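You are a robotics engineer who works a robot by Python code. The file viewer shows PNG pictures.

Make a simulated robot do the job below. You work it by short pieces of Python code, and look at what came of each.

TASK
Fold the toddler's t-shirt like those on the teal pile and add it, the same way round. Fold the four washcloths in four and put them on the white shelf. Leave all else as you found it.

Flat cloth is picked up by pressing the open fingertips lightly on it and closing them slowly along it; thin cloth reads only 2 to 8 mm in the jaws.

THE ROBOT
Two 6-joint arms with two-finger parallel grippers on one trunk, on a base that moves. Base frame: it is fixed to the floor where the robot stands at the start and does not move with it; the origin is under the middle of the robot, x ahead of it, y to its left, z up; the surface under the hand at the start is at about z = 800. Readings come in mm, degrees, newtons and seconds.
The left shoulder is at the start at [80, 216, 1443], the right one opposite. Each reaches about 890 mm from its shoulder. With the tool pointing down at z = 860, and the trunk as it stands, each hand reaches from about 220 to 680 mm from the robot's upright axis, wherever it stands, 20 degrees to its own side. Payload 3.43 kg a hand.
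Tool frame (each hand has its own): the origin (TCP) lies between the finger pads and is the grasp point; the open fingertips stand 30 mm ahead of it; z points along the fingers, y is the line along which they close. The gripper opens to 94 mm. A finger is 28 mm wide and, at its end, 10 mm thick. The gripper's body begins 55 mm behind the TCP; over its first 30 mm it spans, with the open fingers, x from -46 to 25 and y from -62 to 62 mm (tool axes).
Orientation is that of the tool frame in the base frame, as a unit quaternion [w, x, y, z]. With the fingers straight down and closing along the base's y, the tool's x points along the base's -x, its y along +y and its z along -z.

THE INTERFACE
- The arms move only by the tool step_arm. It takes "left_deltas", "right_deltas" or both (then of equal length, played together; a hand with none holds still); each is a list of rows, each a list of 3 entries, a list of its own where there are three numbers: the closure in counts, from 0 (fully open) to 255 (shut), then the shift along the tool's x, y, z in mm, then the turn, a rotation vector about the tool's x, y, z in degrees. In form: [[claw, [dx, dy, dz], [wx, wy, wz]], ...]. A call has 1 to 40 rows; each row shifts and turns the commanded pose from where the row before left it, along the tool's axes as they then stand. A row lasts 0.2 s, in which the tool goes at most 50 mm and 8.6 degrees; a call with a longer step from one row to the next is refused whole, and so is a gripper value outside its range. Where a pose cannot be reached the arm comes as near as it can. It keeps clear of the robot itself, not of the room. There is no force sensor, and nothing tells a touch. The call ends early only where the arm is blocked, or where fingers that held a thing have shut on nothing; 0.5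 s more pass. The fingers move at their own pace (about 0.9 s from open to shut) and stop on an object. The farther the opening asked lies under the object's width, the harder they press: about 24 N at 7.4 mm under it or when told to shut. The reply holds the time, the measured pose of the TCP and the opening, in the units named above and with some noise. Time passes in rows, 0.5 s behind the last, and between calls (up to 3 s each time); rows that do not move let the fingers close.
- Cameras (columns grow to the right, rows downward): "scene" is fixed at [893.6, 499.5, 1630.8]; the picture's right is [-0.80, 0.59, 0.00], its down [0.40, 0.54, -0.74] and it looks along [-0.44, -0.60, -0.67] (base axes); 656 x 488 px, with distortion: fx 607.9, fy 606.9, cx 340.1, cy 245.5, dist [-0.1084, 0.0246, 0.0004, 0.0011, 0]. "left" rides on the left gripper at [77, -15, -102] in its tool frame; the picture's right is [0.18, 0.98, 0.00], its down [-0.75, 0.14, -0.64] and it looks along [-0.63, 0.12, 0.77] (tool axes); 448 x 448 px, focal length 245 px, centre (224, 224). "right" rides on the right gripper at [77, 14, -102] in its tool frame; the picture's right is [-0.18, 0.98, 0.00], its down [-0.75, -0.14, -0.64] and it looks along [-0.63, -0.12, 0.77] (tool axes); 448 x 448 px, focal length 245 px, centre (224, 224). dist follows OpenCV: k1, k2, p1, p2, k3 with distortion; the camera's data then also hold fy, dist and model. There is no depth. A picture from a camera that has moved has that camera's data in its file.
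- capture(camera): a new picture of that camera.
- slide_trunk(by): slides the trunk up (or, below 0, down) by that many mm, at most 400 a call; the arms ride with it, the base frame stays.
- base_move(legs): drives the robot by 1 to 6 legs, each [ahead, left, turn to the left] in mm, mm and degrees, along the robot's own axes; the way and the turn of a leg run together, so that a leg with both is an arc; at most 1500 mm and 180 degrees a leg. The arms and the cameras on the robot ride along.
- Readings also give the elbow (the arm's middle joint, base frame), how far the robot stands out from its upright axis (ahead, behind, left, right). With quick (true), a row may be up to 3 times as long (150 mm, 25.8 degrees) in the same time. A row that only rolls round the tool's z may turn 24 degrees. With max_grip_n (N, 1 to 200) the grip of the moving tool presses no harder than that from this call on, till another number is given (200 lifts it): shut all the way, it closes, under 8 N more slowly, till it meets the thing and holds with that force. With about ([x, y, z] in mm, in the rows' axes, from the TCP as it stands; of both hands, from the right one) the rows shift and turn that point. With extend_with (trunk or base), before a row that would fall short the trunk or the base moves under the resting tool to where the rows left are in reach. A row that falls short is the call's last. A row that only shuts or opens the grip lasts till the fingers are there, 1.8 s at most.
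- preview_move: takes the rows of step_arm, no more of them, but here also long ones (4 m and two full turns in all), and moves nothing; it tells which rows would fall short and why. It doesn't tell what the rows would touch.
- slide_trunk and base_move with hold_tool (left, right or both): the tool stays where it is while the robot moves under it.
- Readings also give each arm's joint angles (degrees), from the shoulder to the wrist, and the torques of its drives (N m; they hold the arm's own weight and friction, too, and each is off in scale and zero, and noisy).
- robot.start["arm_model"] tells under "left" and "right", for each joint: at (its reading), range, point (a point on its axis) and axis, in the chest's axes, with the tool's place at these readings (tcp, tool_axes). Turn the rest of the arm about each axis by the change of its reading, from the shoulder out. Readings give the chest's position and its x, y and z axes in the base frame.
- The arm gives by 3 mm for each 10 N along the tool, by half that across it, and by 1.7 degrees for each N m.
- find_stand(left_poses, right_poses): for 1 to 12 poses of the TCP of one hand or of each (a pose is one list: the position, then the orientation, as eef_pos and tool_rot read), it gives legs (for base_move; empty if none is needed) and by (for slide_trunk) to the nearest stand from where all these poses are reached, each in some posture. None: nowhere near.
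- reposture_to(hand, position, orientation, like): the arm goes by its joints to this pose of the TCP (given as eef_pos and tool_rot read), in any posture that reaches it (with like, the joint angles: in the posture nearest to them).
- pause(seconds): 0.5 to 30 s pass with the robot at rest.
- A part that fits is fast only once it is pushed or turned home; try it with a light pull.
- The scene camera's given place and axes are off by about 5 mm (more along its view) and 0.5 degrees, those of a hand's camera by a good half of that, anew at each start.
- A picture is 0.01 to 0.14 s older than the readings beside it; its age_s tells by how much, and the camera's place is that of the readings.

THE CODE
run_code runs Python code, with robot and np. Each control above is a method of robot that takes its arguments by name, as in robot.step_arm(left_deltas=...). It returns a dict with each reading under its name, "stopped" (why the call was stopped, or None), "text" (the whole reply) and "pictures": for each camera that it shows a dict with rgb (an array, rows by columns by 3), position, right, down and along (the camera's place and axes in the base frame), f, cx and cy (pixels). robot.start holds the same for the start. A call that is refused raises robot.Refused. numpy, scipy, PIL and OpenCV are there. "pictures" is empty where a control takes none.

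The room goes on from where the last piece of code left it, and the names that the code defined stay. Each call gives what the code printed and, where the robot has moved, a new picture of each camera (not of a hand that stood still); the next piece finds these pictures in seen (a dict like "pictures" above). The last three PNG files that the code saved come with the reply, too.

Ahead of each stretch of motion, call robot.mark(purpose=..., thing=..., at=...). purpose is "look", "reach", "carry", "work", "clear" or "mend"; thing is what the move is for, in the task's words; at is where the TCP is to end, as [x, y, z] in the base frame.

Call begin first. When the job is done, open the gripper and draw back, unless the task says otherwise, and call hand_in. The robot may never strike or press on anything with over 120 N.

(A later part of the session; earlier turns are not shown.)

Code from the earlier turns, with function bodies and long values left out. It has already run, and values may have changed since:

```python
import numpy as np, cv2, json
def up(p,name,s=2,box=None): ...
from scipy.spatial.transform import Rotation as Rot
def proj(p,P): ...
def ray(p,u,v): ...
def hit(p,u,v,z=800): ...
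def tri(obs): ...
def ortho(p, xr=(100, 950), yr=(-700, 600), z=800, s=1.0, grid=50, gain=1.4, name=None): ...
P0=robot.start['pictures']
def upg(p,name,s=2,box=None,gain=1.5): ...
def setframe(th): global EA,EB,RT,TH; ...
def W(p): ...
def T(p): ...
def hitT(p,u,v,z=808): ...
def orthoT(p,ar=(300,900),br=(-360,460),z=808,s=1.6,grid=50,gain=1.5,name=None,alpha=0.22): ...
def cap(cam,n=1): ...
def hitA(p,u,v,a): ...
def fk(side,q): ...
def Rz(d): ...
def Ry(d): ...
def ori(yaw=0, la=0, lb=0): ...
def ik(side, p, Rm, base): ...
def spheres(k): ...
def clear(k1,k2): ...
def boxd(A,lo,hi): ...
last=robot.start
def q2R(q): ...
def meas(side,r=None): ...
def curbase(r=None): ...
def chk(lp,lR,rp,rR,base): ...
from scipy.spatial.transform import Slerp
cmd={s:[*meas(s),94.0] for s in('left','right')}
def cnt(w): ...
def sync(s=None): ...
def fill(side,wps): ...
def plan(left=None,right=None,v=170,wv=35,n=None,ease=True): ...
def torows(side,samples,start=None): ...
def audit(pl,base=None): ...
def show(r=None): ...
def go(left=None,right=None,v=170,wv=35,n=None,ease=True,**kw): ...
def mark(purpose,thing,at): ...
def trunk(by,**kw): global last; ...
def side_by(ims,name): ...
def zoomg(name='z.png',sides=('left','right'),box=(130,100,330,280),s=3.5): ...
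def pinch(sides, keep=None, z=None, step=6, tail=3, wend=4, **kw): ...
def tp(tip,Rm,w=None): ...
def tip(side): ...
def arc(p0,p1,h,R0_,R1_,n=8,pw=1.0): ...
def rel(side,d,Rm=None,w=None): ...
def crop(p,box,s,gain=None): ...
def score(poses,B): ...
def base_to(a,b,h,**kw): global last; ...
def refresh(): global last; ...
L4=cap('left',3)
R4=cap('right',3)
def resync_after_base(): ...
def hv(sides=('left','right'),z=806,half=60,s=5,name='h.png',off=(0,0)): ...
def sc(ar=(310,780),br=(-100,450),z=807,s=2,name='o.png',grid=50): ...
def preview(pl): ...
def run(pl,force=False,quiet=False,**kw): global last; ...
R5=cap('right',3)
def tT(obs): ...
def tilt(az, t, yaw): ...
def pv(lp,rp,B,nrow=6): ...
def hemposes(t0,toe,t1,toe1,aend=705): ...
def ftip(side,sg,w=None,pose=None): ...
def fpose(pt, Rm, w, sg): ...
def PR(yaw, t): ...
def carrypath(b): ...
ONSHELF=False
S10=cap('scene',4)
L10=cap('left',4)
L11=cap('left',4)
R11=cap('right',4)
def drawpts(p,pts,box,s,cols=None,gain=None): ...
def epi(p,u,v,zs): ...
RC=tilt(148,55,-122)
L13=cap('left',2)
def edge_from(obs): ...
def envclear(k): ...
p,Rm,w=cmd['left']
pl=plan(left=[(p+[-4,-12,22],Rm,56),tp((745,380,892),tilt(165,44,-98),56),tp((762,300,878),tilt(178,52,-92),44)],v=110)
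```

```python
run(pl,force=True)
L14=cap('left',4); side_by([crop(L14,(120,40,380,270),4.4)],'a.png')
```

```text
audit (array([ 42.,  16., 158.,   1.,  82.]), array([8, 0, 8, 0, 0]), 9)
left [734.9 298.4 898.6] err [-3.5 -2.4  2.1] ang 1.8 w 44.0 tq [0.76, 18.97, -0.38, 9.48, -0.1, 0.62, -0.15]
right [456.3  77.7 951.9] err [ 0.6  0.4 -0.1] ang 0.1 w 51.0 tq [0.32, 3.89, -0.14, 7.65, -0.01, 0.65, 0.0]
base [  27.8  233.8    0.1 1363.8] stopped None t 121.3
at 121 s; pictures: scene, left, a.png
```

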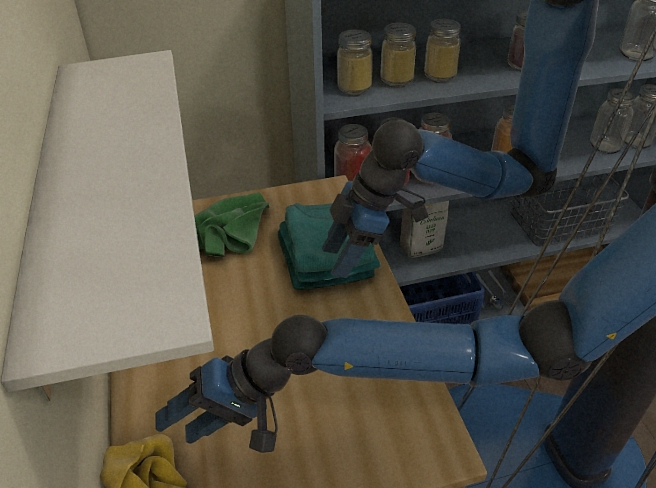

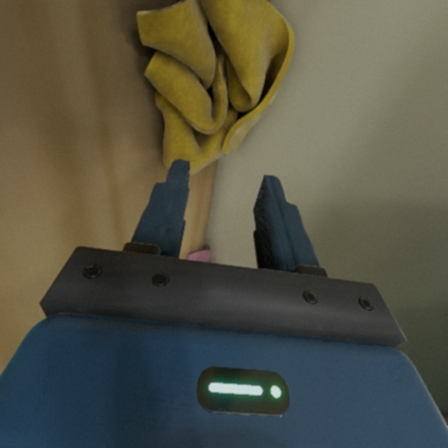

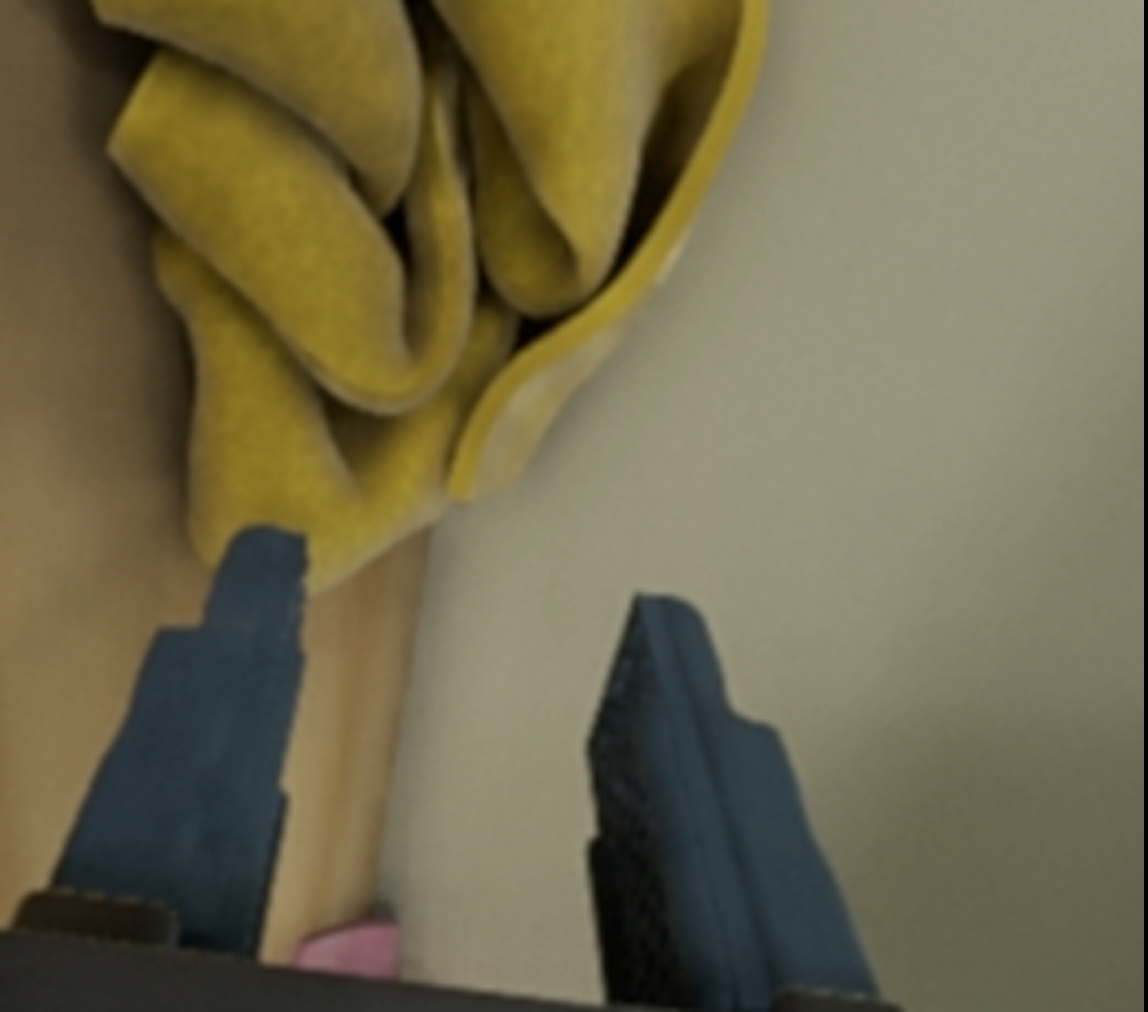

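```python
sync()
C1=tT([(S10,143.1,445),(L11,203.4,188.4),(L14,224,153)]);print(C1)
def curve_tri(p1,c1,p2,c2):
    # for points c1 in picture 1 find the crossing with polyline c2 in picture 2
    c2=np.array(c2,float); t=np.linspace(0,len(c2)-1,200); d=np.stack([np.interp(t,range(len(c2)),c2[:,i]) for i in(0,1)],1); out=[]
    for u,v in c1:
        best=min(((np.abs(np.array(e)).max(),X) for X,e in (tri([(p1,u,v),(p2,*q)]) for q in d)),key=lambda x:x[0]); out.append((T(best[1]).round(1),round(best[0],1)))
    return out
c14=[(120+x/4.4,40+y/4.4) for x,y in[(458,497),(470,430),(510,370),(590,315),(660,235),(725,120),(755,20)]]
c11=[(110+x/5,90+y/5) for x,y in[(467,492),(530,515),(580,570),(630,635),(700,690),(790,712),(850,695)]]
for x in curve_tri(L14,c14,L11,c11): print(x)
```

```text
(array([807.8, 287.7, 844.5]), [[0.7, 0.5], [-1.6, 0.6], [0.4, -1.0]])
(array([801.6, 290.4, 848.3]), np.float64(0.0))
(array([816.4, 295.4, 838.8]), np.float64(0.0))
(array([820.8, 307.1, 842.1]), np.float64(0.1))
(array([824.4, 320.3, 853.9]), np.float64(0.0))
(array([834.4, 333.2, 858.1]), np.float64(0.0))
(array([844.8, 349.9, 859.2]), np.float64(0.0))
(array([827.4, 365.1, 867.2]), np.float64(0.0))
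at 121 s; pictures: none, as the robot has not moved
```

```python
RC=tilt(190,60,-80)@Rz(10)
mark('reach',"yellow washcloth",(806,290,850))
pl=plan(left=[fpose((782,287,850),RC,34,-1),fpose((806,291,835),RC,34,-1),fpose((826,294,827),RC,34,-1)],v=60)
run(pl); zoomg(sides=('left',),box=(130,60,330,280),s=4.5)
```

```text
audit (array([ -4.,  16., 119.,  25.,  82.]), array([8, 0, 3, 8, 0]), 9)
Traceback (most recent call last):
  File "code65", line 5, in <module>
    run(pl); zoomg(sides=('left',),box=(130,60,330,280),s=4.5)
    ~~~^^^^
  File "code27", line 7, in run
    assert a[0][:2].min()>=0 and a[0][2]>5 and a[0][3:].min()>8, 'audit failed %s'%(a,)
           ^^^^^^^^^^^^^^^^^^^^^^^^^^^^^^^^^^^^^^^^^^^^^^^^^^^^
AssertionError: audit failed (array([ -4.,  16., 119.,  25.,  82.]), array([8, 0, 3, 8, 0]), 9)
at 121 s; pictures: none, as the robot has not moved
```

```python
trunk(-40,hold_tool='both')
pl=plan(left=[fpose((782,287,850),RC,34,-1),fpose((806,291,835),RC,34,-1),fpose((826,294,827),RC,34,-1)],v=60)
run(pl); zoomg(sides=('left',),box=(130,60,330,280),s=4.5)
```

```text
left [735.2 298.7 899.3] err [0.3 0.2 0.7] ang 0.2 w 44.0 tq [0.37, 19.71, -0.81, 9.06, -0.41, 0.63, 0.04]
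right [456.6  77.7 952.1] err [0.3 0.  0.2] ang 0.1 w 51.0 tq [0.07, 3.87, -0.25, 6.84, -0.05, 0.74, 0.04]
base [  27.8  233.9    0.1 1324.1] stopped None t 122.6
audit (array([  7.,   9., 122.,  25.,  82.]), array([8, 0, 3, 8, 0]), 9)
left [808.9 287.6 856.4] err [-0.2 -0.4 -0.1] ang 0.2 w 34.2 tq [-0.77, 24.74, -0.32, 8.12, -0.82, 0.21, 0.05]
right [456.5  77.7 951.5] err [ 0.2  0.1 -0.4] ang 0.0 w 51.0 tq [0.07, 4.48, -0.09, 7.1, -0.07, 0.65, 0.03]
base [  27.8  233.9    0.1 1324.1] stopped None t 125.2
at 125 s; pictures: scene, left, z.png
```

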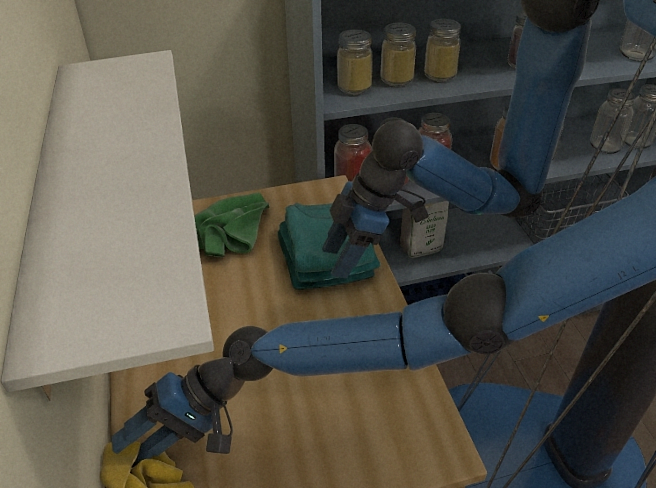

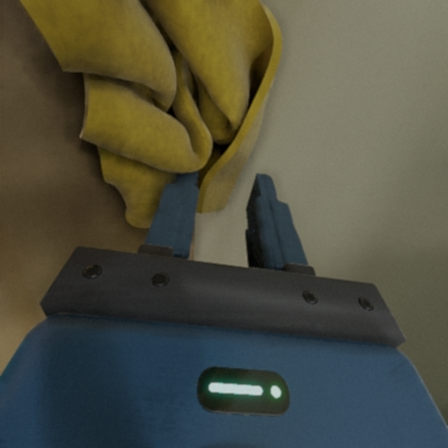

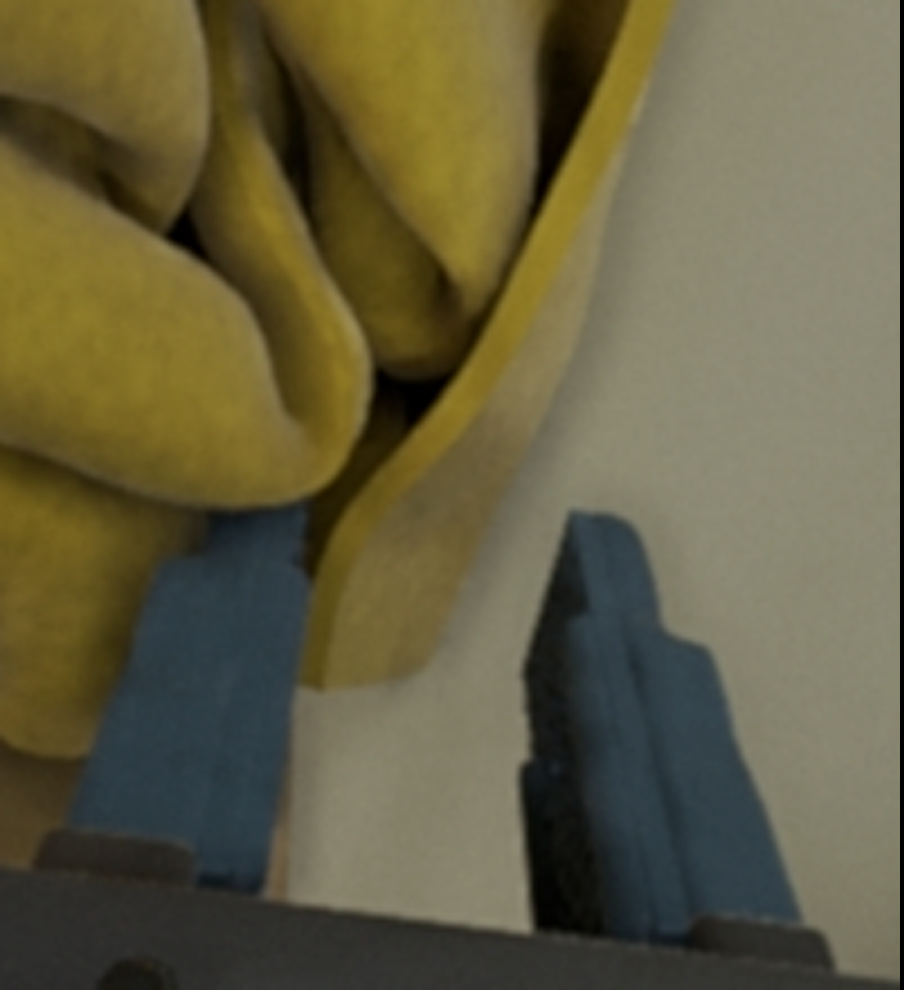

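```python
def shut(side,n=4,shift=(0,0,0),**kw):
    p,Rm,w=cmd[side]; ws=np.linspace(w,0,n+1)[1:]
    return run({side:[(p+np.array(shift)*(i+1)/n,Rm,x) for i,x in enumerate(ws)]+[(p+np.array(shift),Rm,0)]},**kw)
mark('carry',"yellow washcloth",(480,290,1180))
shut('left')
assert last['left_width']>1
pl=plan(left=[tp((800,292,880),tilt(188,58,-82)),tp((690,285,950),tilt(182,55,-88)),tp((570,280,1000),tilt(175,50,-92)),tp((500,280,1020),tilt(170,48,-95))],
        right=[tp((468,75,915),ori(2,-27,-2),50),tp((455,65,905),ori(8,-30,-6),50),tp((440,55,895),ori(14,-33,-10),50),tp((430,50,890),ori(20,-35,-14),50)],v=170)
run(pl)
trunk(150)
```

```text
audit (array([  7.,   9., 136.,  25.,  82.]), array([0, 0, 0, 0, 0]), 5)
left [808.9 287.5 856.5] err [-0.3 -0.6  0. ] ang 0.2 w 2.8 tq [0.02, 25.4, 0.49, 8.2, -0.64, 0.24, -0.03]
right [456.4  77.7 951.4] err [ 0.1  0.  -0.5] ang 0.0 w 51.0 tq [0.09, 4.22, -0.08, 7.14, -0.05, 0.66, 0.01]
base [  27.8  233.9    0.1 1324.1] stopped None t 132.4
audit (array([  6.,   8., 137.,  33.,  35.]), array([12, 10,  0,  0, 12]), 13)
left [ 478.   282.7 1041. ] err [-0.  -1.2  0.9] ang 0.5 w 2.8 tq [-0.39, 8.93, -0.33, 6.9, -0.28, 0.51, 0.11]
right [412.6  42.3 913.1] err [-0.3 -0.9 -0.6] ang 0.2 w 51.0 tq [0.4, 0.54, -0.24, 8.07, 0.29, 0.83, -0.04]
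base [  27.7  233.8    0.1 1324.1] stopped None t 136.1
left [ 478.   282.9 1190.7] err [-0.  -0.9  1. ] ang 0.5 w 2.8 tq [-0.6, 9.16, 0.02, 6.87, -0.26, 0.41, -0.05]
right [ 412.6   42.3 1062.6] err [-0.3 -0.9 -0.7] ang 0.2 w 51.0 tq [0.14, 1.23, -0.21, 8.62, 0.21, 0.74, 0.04]
base [  27.7  233.9    0.1 1473.7] stopped None t 138.6
at 139 s; pictures: scene, right, left
```

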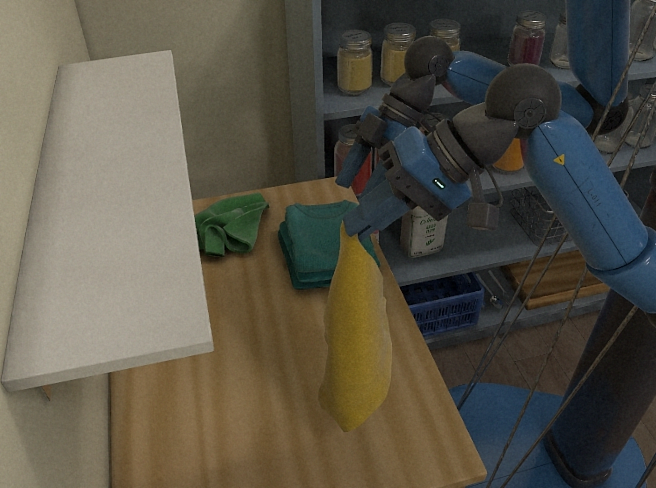

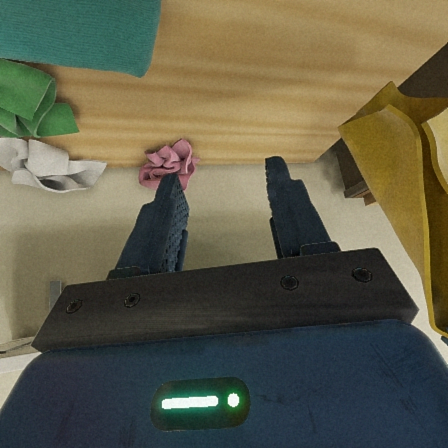

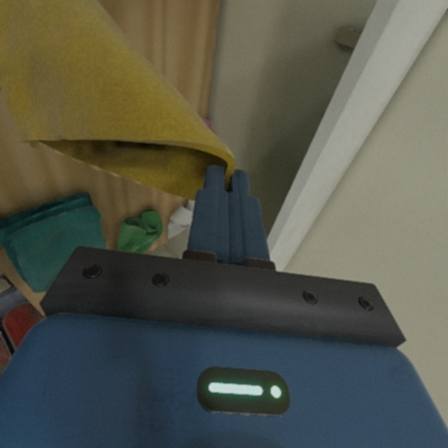

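```python
Sa=cap('scene',4);La=cap('left',3);Ra=cap('right',3)
side_by([crop(Sa,(300,200,410,450),4),crop(Ra,(320,50,448,350),3.3,1.6),crop(La,(0,0,260,260),3.0)],'a.png')
print('cams',T(La['position']).round(),T(Ra['position']).round())
```

```text
cams [ 402.  373. 1243.] [ 293.   12. 1098.]
at 143 s; pictures: a.png
```

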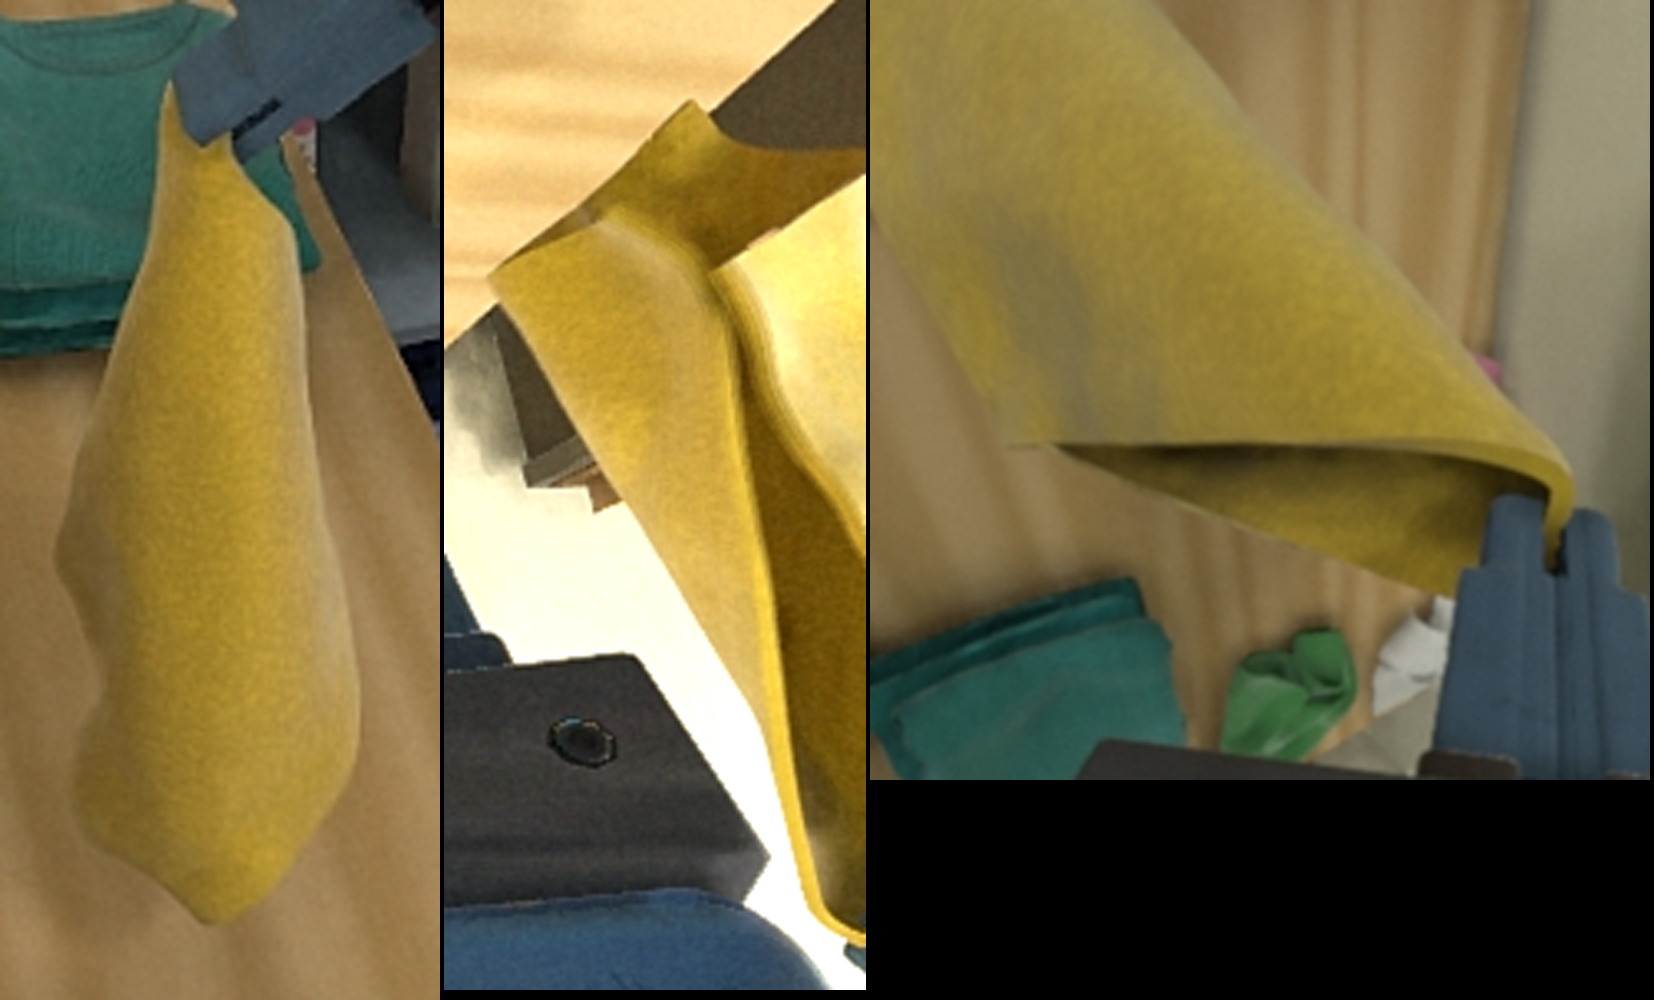

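```python
print('A',tip('left').round(1))
print('bottom',tT([(Sa,353,430.7),(Ra,395.5,80.3)]))
print('near corner',tT([(La,45,149),(Ra,401.2,131.8)]))
print('far fold',tT([(Sa,300+55/4,200+555/4),(Ra,320+49/3.3,50+275/3.3)]))
cl=[((x-870)/3,y/3) for x,y in[(1005,447),(1100,443),(1250,441),(1400,443),(1500,455),(1555,475)]]
cr=[(320+(x-444)/3.3,50+y/3.3) for x,y in[(712,270),(745,320),(775,400),(810,465),(864,550)]]
for x in curve_tri(Ra,cr,La,cl): print(x)
side_by([crop(Ra,(330,60,448,220),7,0.9),crop(La,(0,100,130,190),7)],'a.png')
```

```text
A [ 500.   280.  1169.6]
bottom (array([515.8, 343.3, 857.1]), [[-3.7, -1.1], [4.4, -3.1]])
near corner (array([451.3, 224.7, 989.3]), [[-1.8, -0.4], [-1.4, 1.3]])
far fold (array([536.7, 230.7, 934. ]), [[1.6, 1.0], [-1.9, 1.6]])
(array([451.3, 224.7, 989.3]), np.float64(1.8))
(array([ 451. ,  231.9, 1003.6]), np.float64(0.0))
(array([ 457.1,  241.5, 1024.7]), np.float64(0.1))
(array([ 460.3,  250.5, 1043.1]), np.float64(0.1))
(array([ 463. ,  262.9, 1068. ]), np.float64(0.1))
at 143 s; pictures: a.png
```

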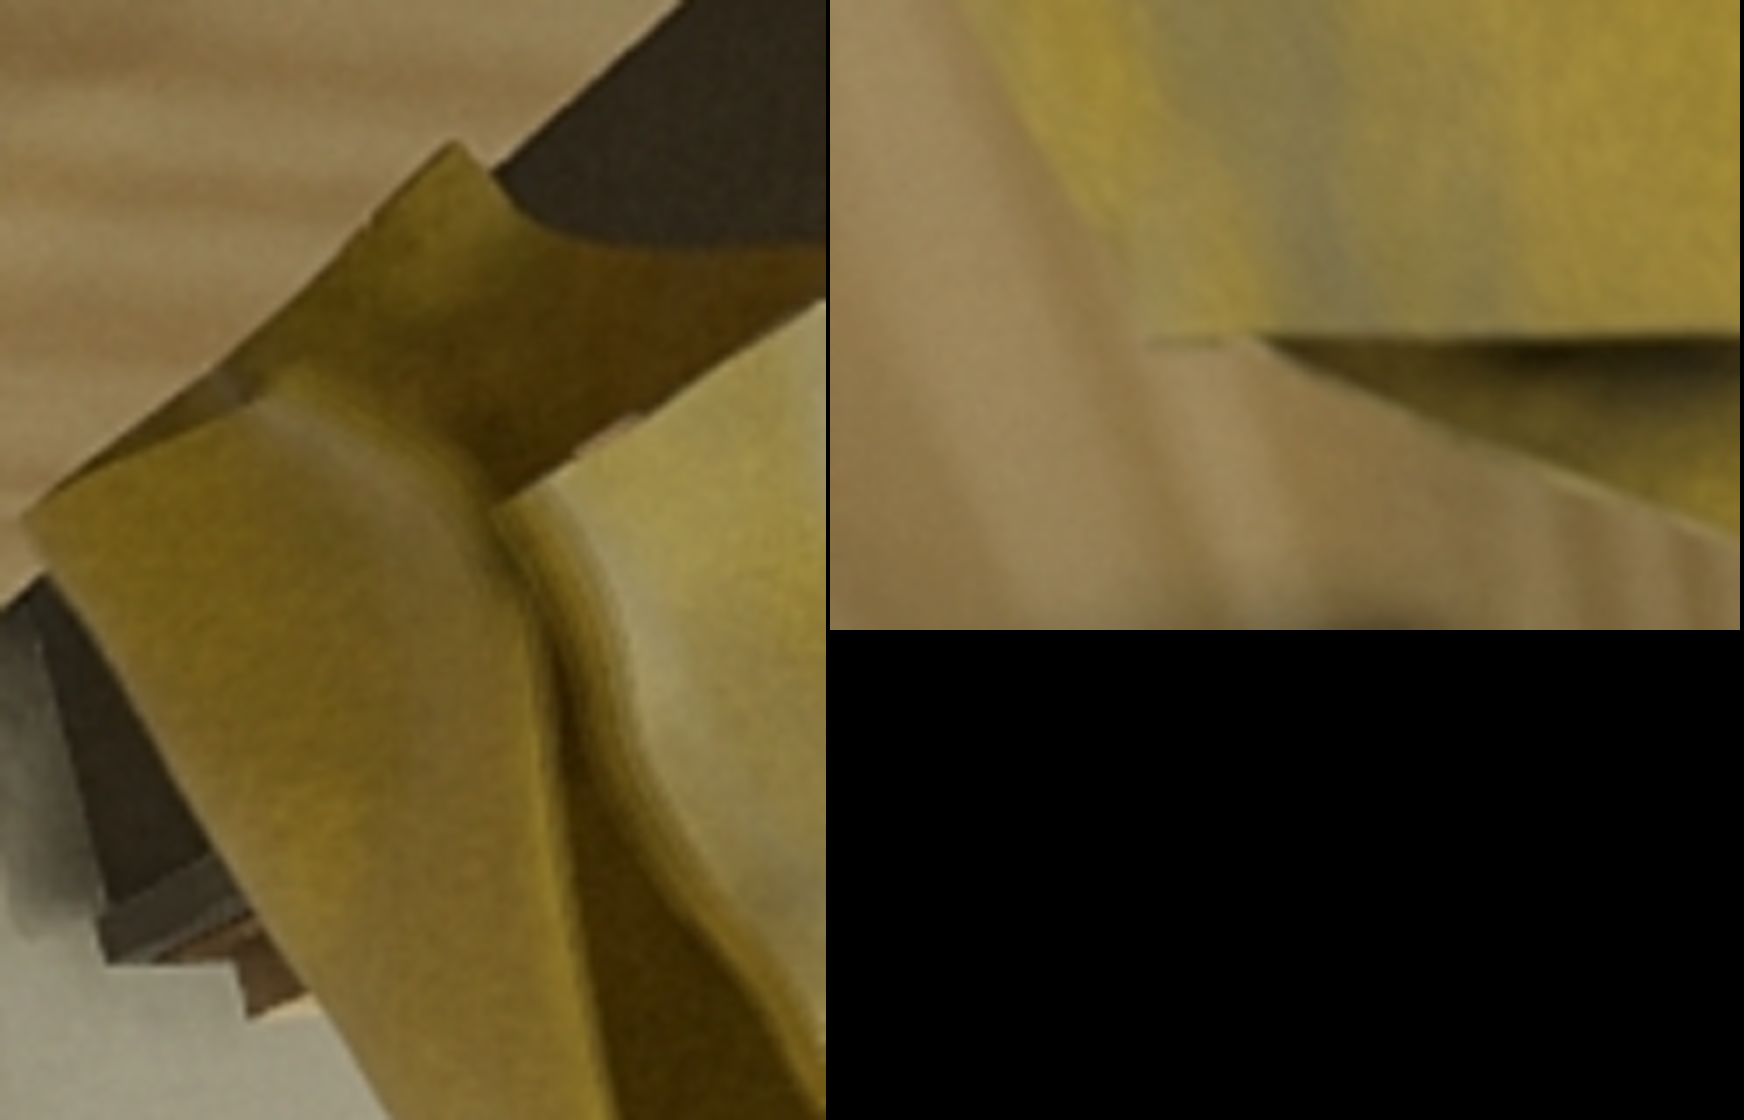

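```python
def frame(z,x):
    z=np.array(z,float);z/=np.linalg.norm(z);x=np.array(x,float);x-=z*(x@z);x/=np.linalg.norm(x);return np.stack([x,np.cross(z,x),z],1)
RB=frame((0.05,1,-0.12),(0,0,1))
mark('reach',"yellow washcloth",(451,220,993))
pl=plan(right=[tp((440,130,1015),Slerp([0,1],Rot.from_matrix([cmd['right'][1],RB]))(0.6).as_matrix(),44),tp((448,195,995),RB,38)],v=150,wv=42)
run(pl)
Rb=cap('right',3);Lb=cap('left',3)
side_by([drawpts(Rb,[(451,225,989)],(60,20,390,290),3),drawpts(Lb,[(451,225,989)],(0,60,260,290),3)],'a.png')
```

```text
audit (array([  6.,   2., 166., 163., 114.]), array([ 0,  9,  3,  0, 19]), 20)
left [ 478.   282.9 1191.4] err [-0.  -0.9  1.7] ang 0.5 w 2.8 tq [-0.45, 9.05, -0.1, 7.05, -0.28, 0.58, 0.01]
right [446.1 164.2 998.5] err [-0.5 -1.1 -0.1] ang 0.2 w 37.9 tq [0.62, 5.38, -0.19, 7.34, 0.81, -0.3, -0.04]
base [  27.6  233.9    0.1 1473.7] stopped None t 147.0
at 147 s; pictures: scene, right, a.png
```

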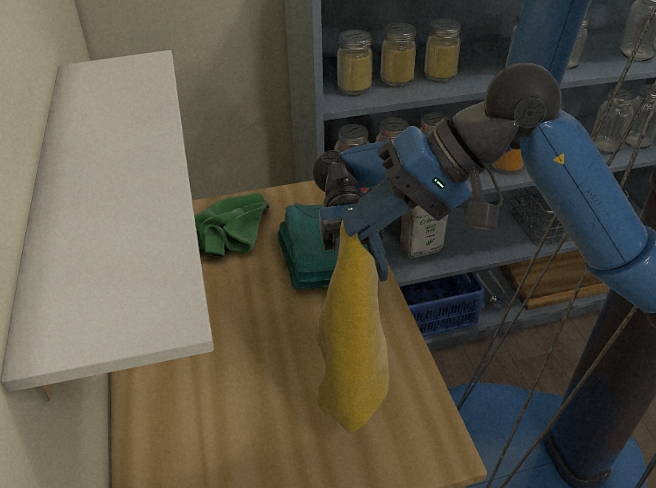

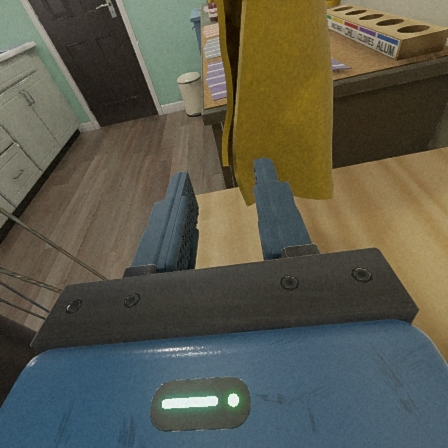

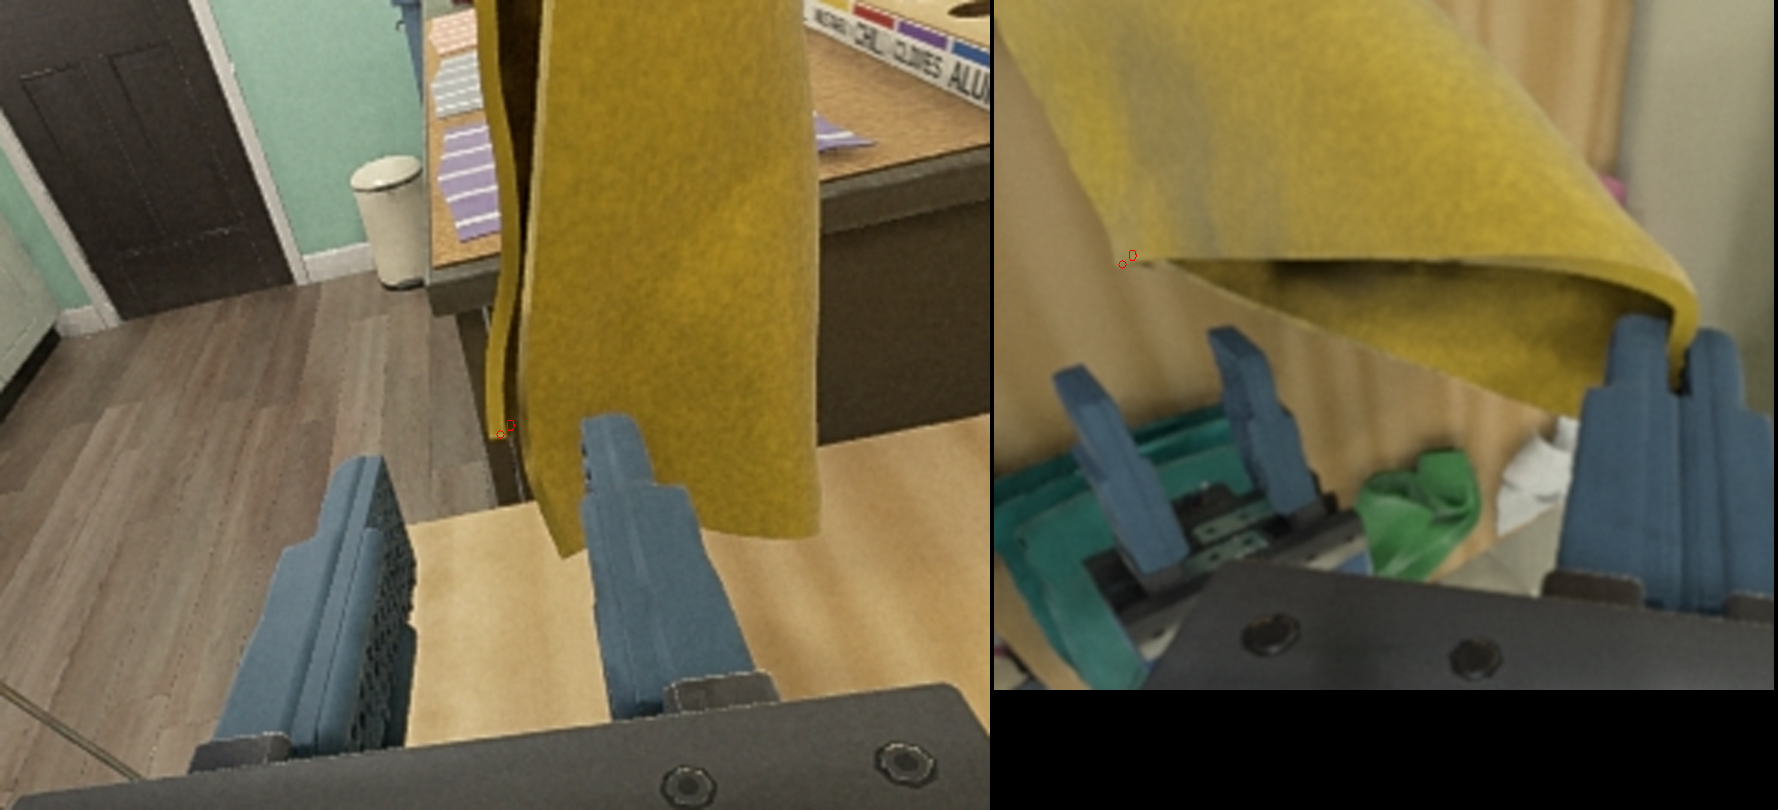

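```python
cb=[(60+x/3,20+y/3) for x,y in[(546,60),(537,190),(522,330),(521,430),(530,495),(567,557)]]
ca=[(320+(x-444)/3.3,50+y/3.3) for x,y in[(820,930),(790,760),(760,520),(735,320),(700,262),(650,228),(605,210)]]
for x in curve_tri(Rb,cb,Ra,ca): print(x)
print(tT([(Rb,60+494/3,20+438/3),(Lb,(1118-994)/3,60+262/3)]))
```

```text
(array([ 473.1,  243.5, 1055.8]), np.float64(0.8))
(array([ 468.2,  242.2, 1034.8]), np.float64(0.2))
(array([ 460.4,  239.2, 1006.7]), np.float64(0.0))
(array([456. , 230.7, 985.4]), np.float64(0.0))
(array([455.3, 218.5, 974.4]), np.float64(0.0))
(array([461.6, 208.8, 960.9]), np.float64(0.6))
(array([449.8, 225.6, 988. ]), [[0.8, -0.3], [-0.7, 0.2]])
at 147 s; pictures: none, as the robot has not moved
```

```python
RB=frame((-0.05,1,-0.12),(0,0,1))
pl=plan(right=[fpose((457,222,994),RB,32,1),fpose((454,252,991),RB,32,1)],v=50)
run(pl)
Rb=cap('right',3);Lb=cap('left',3)
side_by([crop(Rb,(100,40,350,280),3.6),crop(Lb,(0,60,200,260),4)],'a.png')
```

```text
audit (array([  6.,  19., 145., 163., 116.]), array([0, 2, 6, 0, 0]), 7)
left [ 478.1  282.8 1191.4] err [ 0.  -1.   1.7] ang 0.5 w 2.8 tq [-0.53, 8.75, -0.08, 7.22, -0.25, 0.54, 0.01]
right [438.9 220.5 994.8] err [-0.6 -1.   0.2] ang 0.1 w 32.1 tq [-0.16, 5.76, -0.14, 7.01, 0.93, -0.22, 0.0]
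base [  27.6  233.9    0.1 1473.7] stopped None t 148.9
at 149 s; pictures: scene, right, a.png
```

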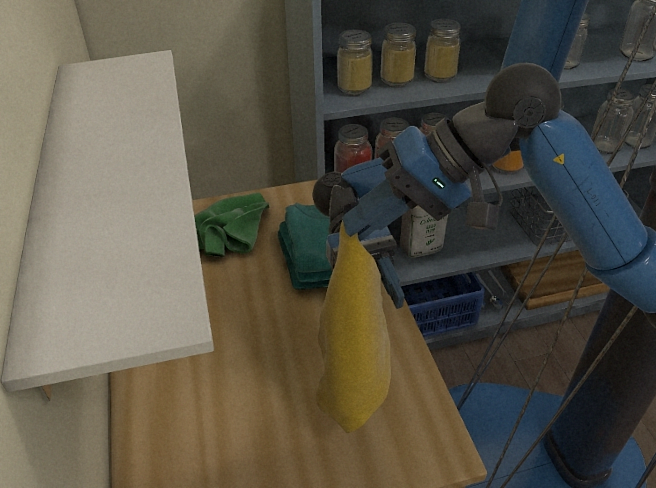

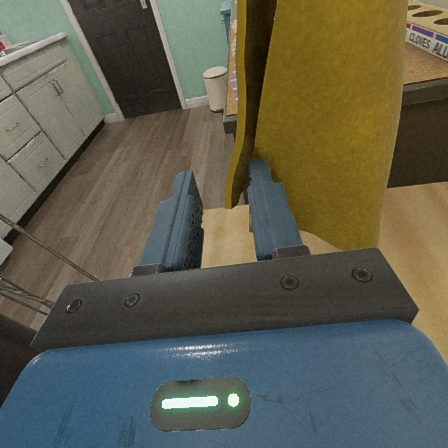

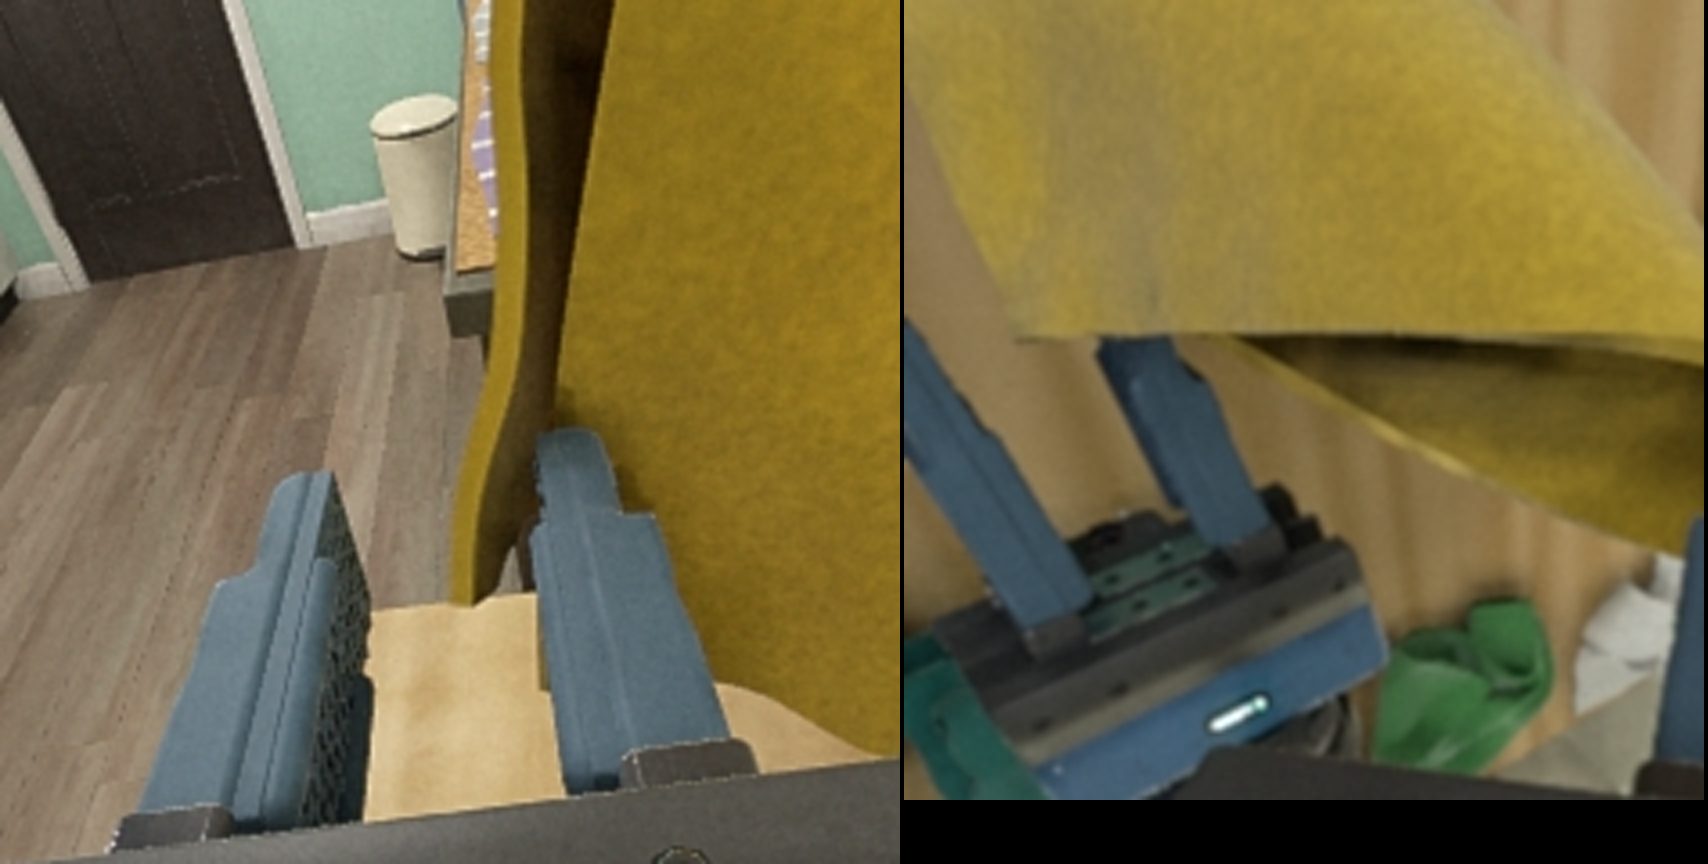

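```python
Dc=tT([(Rb,228.3,207.5),(Lb,28.7,145)]);print(Dc, tip('right'))
def intool(side,P): return (cmd[side][1].T@(np.array(P)-tip(side))).round(1)
print(intool('right',Dc[0]))
shut('right',shift=(5,2,0))
print(intool('left',tip('right')),np.linalg.norm(tip('left')-tip('right')))
zoomg(sides=('right','left'),box=(130,60,330,280),s=3.5)
```

```text
(array([441.2, 231.6, 989.6]), [[0.8, -0.2], [-0.6, 0.2]]) [438.01996258 251.20099813 991.        ]
[ -3.7   2.2 -19.4]
audit (array([  6.,  23., 143., 163., 122.]), array([0, 0, 3, 0, 0]), 5)
left [ 478.2  282.9 1191.3] err [ 0.1 -1.   1.6] ang 0.5 w 2.8 tq [-0.41, 9.01, -0.23, 7.03, -0.3, 0.53, 0.04]
right [444.2 222.2 995.3] err [-0.4 -1.3  0.7] ang 0.2 w 2.9 tq [0.41, 5.83, -0.06, 7.17, 0.81, -0.36, 0.02]
base [  27.8  233.9    0.1 1473.7] stopped None t 150.3
[ -21.6 -169.7   81.3] 189.37494862284504
at 151 s; pictures: scene, right, z.png
```

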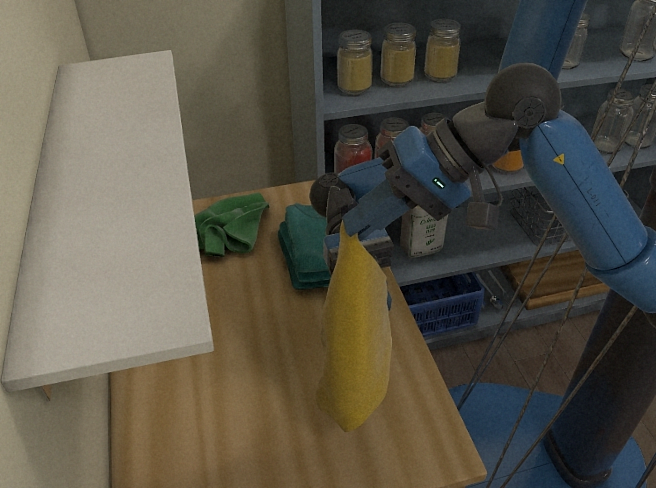

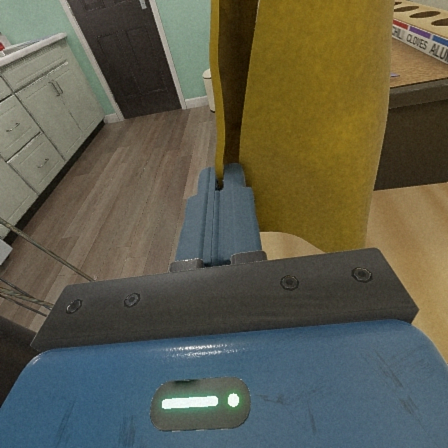

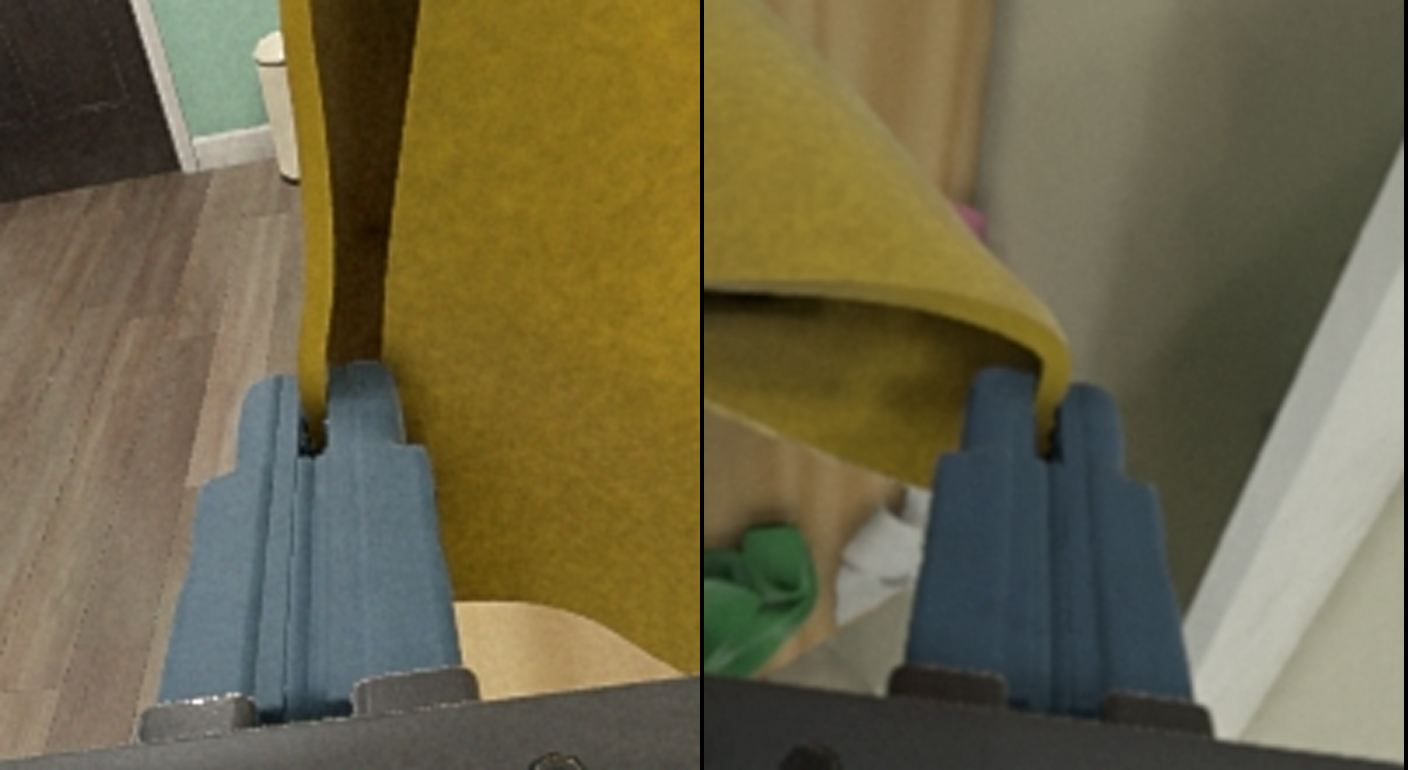

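```python
def SP(side,pitch,lean,inner=True):
    sg=1 if side=='left' else -1
    return Ry(pitch)@ori(sg*(90 if inner else -90),0,sg*lean)
B=(-55,234,0,1474)
for a,z,pt in [(350,1075,-30),(330,1030,-25),(470,900,-5),(400,890,-25),(325,815,-50),(325,815,-40)]:
    l=tp((a,335,z),SP('left',pt,35)); r_=tp((a,135,z),SP('right',pt,28))
    print(a,z,*chk(l[0],l[1],r_[0],r_[1],B))
mark('carry',"yellow washcloth",(350,350,1100))
base_to(-55,234,0); resync_after_base()
```

```text
350 1075 [ 11.   8. 157. 210. 236.] [  5. -16.   0. 136.  37. -93.  86.] [ -2. -16.   0. 139.  27. -92.  92.]
330 1030 [ 16.  13. 157. 190. 199.] [  5. -19.   0. 131.  37. -90.  85.] [ -2. -20.   0. 134.  27. -89.  91.]
470 900 [ 27.  27. 157.  68. 104.] [  3.  12.   0.  78.  35. -88.  85.] [ -1.  11.   0.  82.  28. -88.  90.]
400 890 [ 44.  46. 157.  72.  83.] [  4.  -9.   0.  98.  39. -71.  71.] [ -1. -11.   0. 101.  30. -68.  79.]
325 815 [ 43.  41. 157.  67.  74.] [  7. -23.   0.  84.  73. -43.  16.] [ -3. -25.   0.  87.  68. -28.  26.]
325 815 [ 44.  42. 157.  68.  66.] [  6. -22.   0.  88.  58. -48.  37.] [ -2. -24.   0.  92.  48. -37.  51.]
left [ 388.4  282.9 1193.2] err [ 1.2 -0.7  3.5] ang 0.1 w 2.8 tq [-0.23, 9.11, -0.56, 6.44, -0.31, 0.6, -0.07]
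right [355.1 222.  997. ] err [ 1.4 -1.3  2.4] ang 0.2 w 2.9 tq [0.08, 6.24, -0.2, 7.72, 0.89, -0.13, 0.01]
base [ -63.   233.7    0.1 1473.7] stopped None t 152.2
at 152 s; pictures: scene, right, left
```

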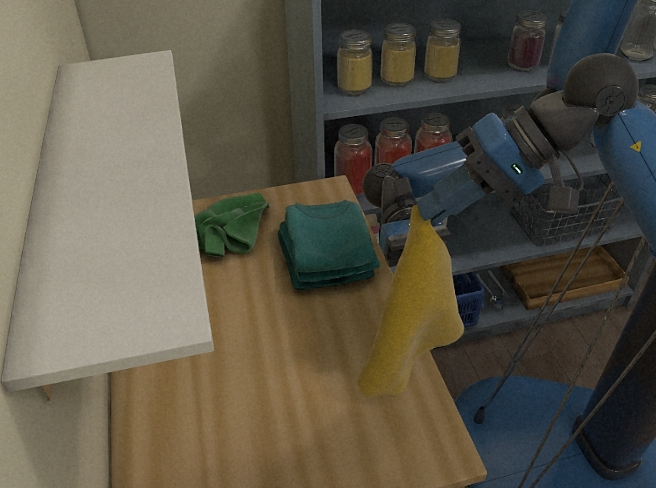

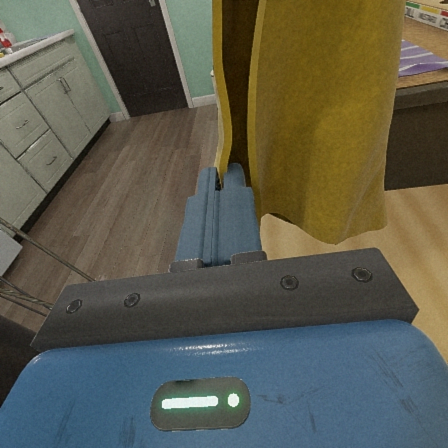

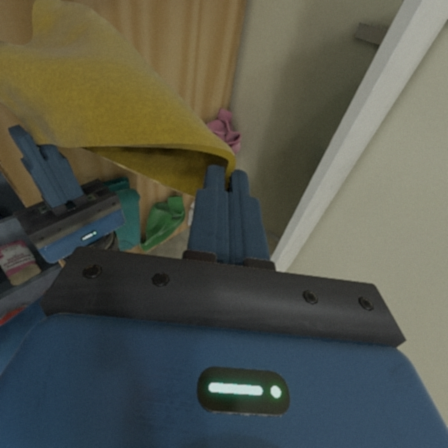

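```python
def sl(Ra_,Rb_,t): return Slerp([0,1],Rot.from_matrix([Ra_,Rb_]))(t).as_matrix()
tl,tr=tip('left'),tip('right'); print(tl,tr)
Rr0=cmd['right'][1]; Rr1=SP('right',-28,28)
Lw=[tp(tl+[-18,12,-30],tilt(165,42,-40)),tp((375,315,1105),tilt(150,42,20)),tp((350,333,1075),SP('left',-28,35))]
Rw=[tp(tr+[0,-32,22],sl(Rr0,Rr1,.33)),tp((352,180,1046),sl(Rr0,Rr1,.66)),tp((350,137,1075),Rr1)]
pl=plan(left=Lw,right=Rw,v=120,wv=42)
d=[np.linalg.norm((l[0]+30*l[1][:,2])-(r[0]+30*r[1][:,2])) for l,r in zip(pl['left'],pl['right'])]; print(np.round(d))
mark('work',"yellow washcloth",pl['left'][-1][0])
run(pl)
Sa=cap('scene',3); side_by([crop(Sa,(330,100,560,450),2.6)],'a.png')
```

```text
[ 414.75096402  279.0699494  1171.32868745] [357.17041756 251.717767   991.77466455]
[188. 184. 177. 171. 165. 160. 155. 151. 147. 144. 142. 141. 142. 144.
 147. 150. 155. 159. 164. 170. 176. 182. 189. 194. 196.]
audit (array([  6.,  10., 105., 212., 127.]), array([12, 24,  8, 24,  0]), 25)
left [ 338.9  350.1 1096.8] err [ 0.5 -0.1  0.1] ang 0.3 w 2.8 tq [-0.44, 5.51, -0.52, 7.69, 0.84, 0.36, 0.05]
right [ 337.5  122.9 1098.5] err [-0.   0.   0.1] ang 0.3 w 2.9 tq [0.76, 2.97, -0.31, 7.44, 0.44, 0.88, -0.07]
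base [ -57.4  233.8    0.1 1473.7] stopped None t 158.0
at 158 s; pictures: scene, right, left, a.png
```

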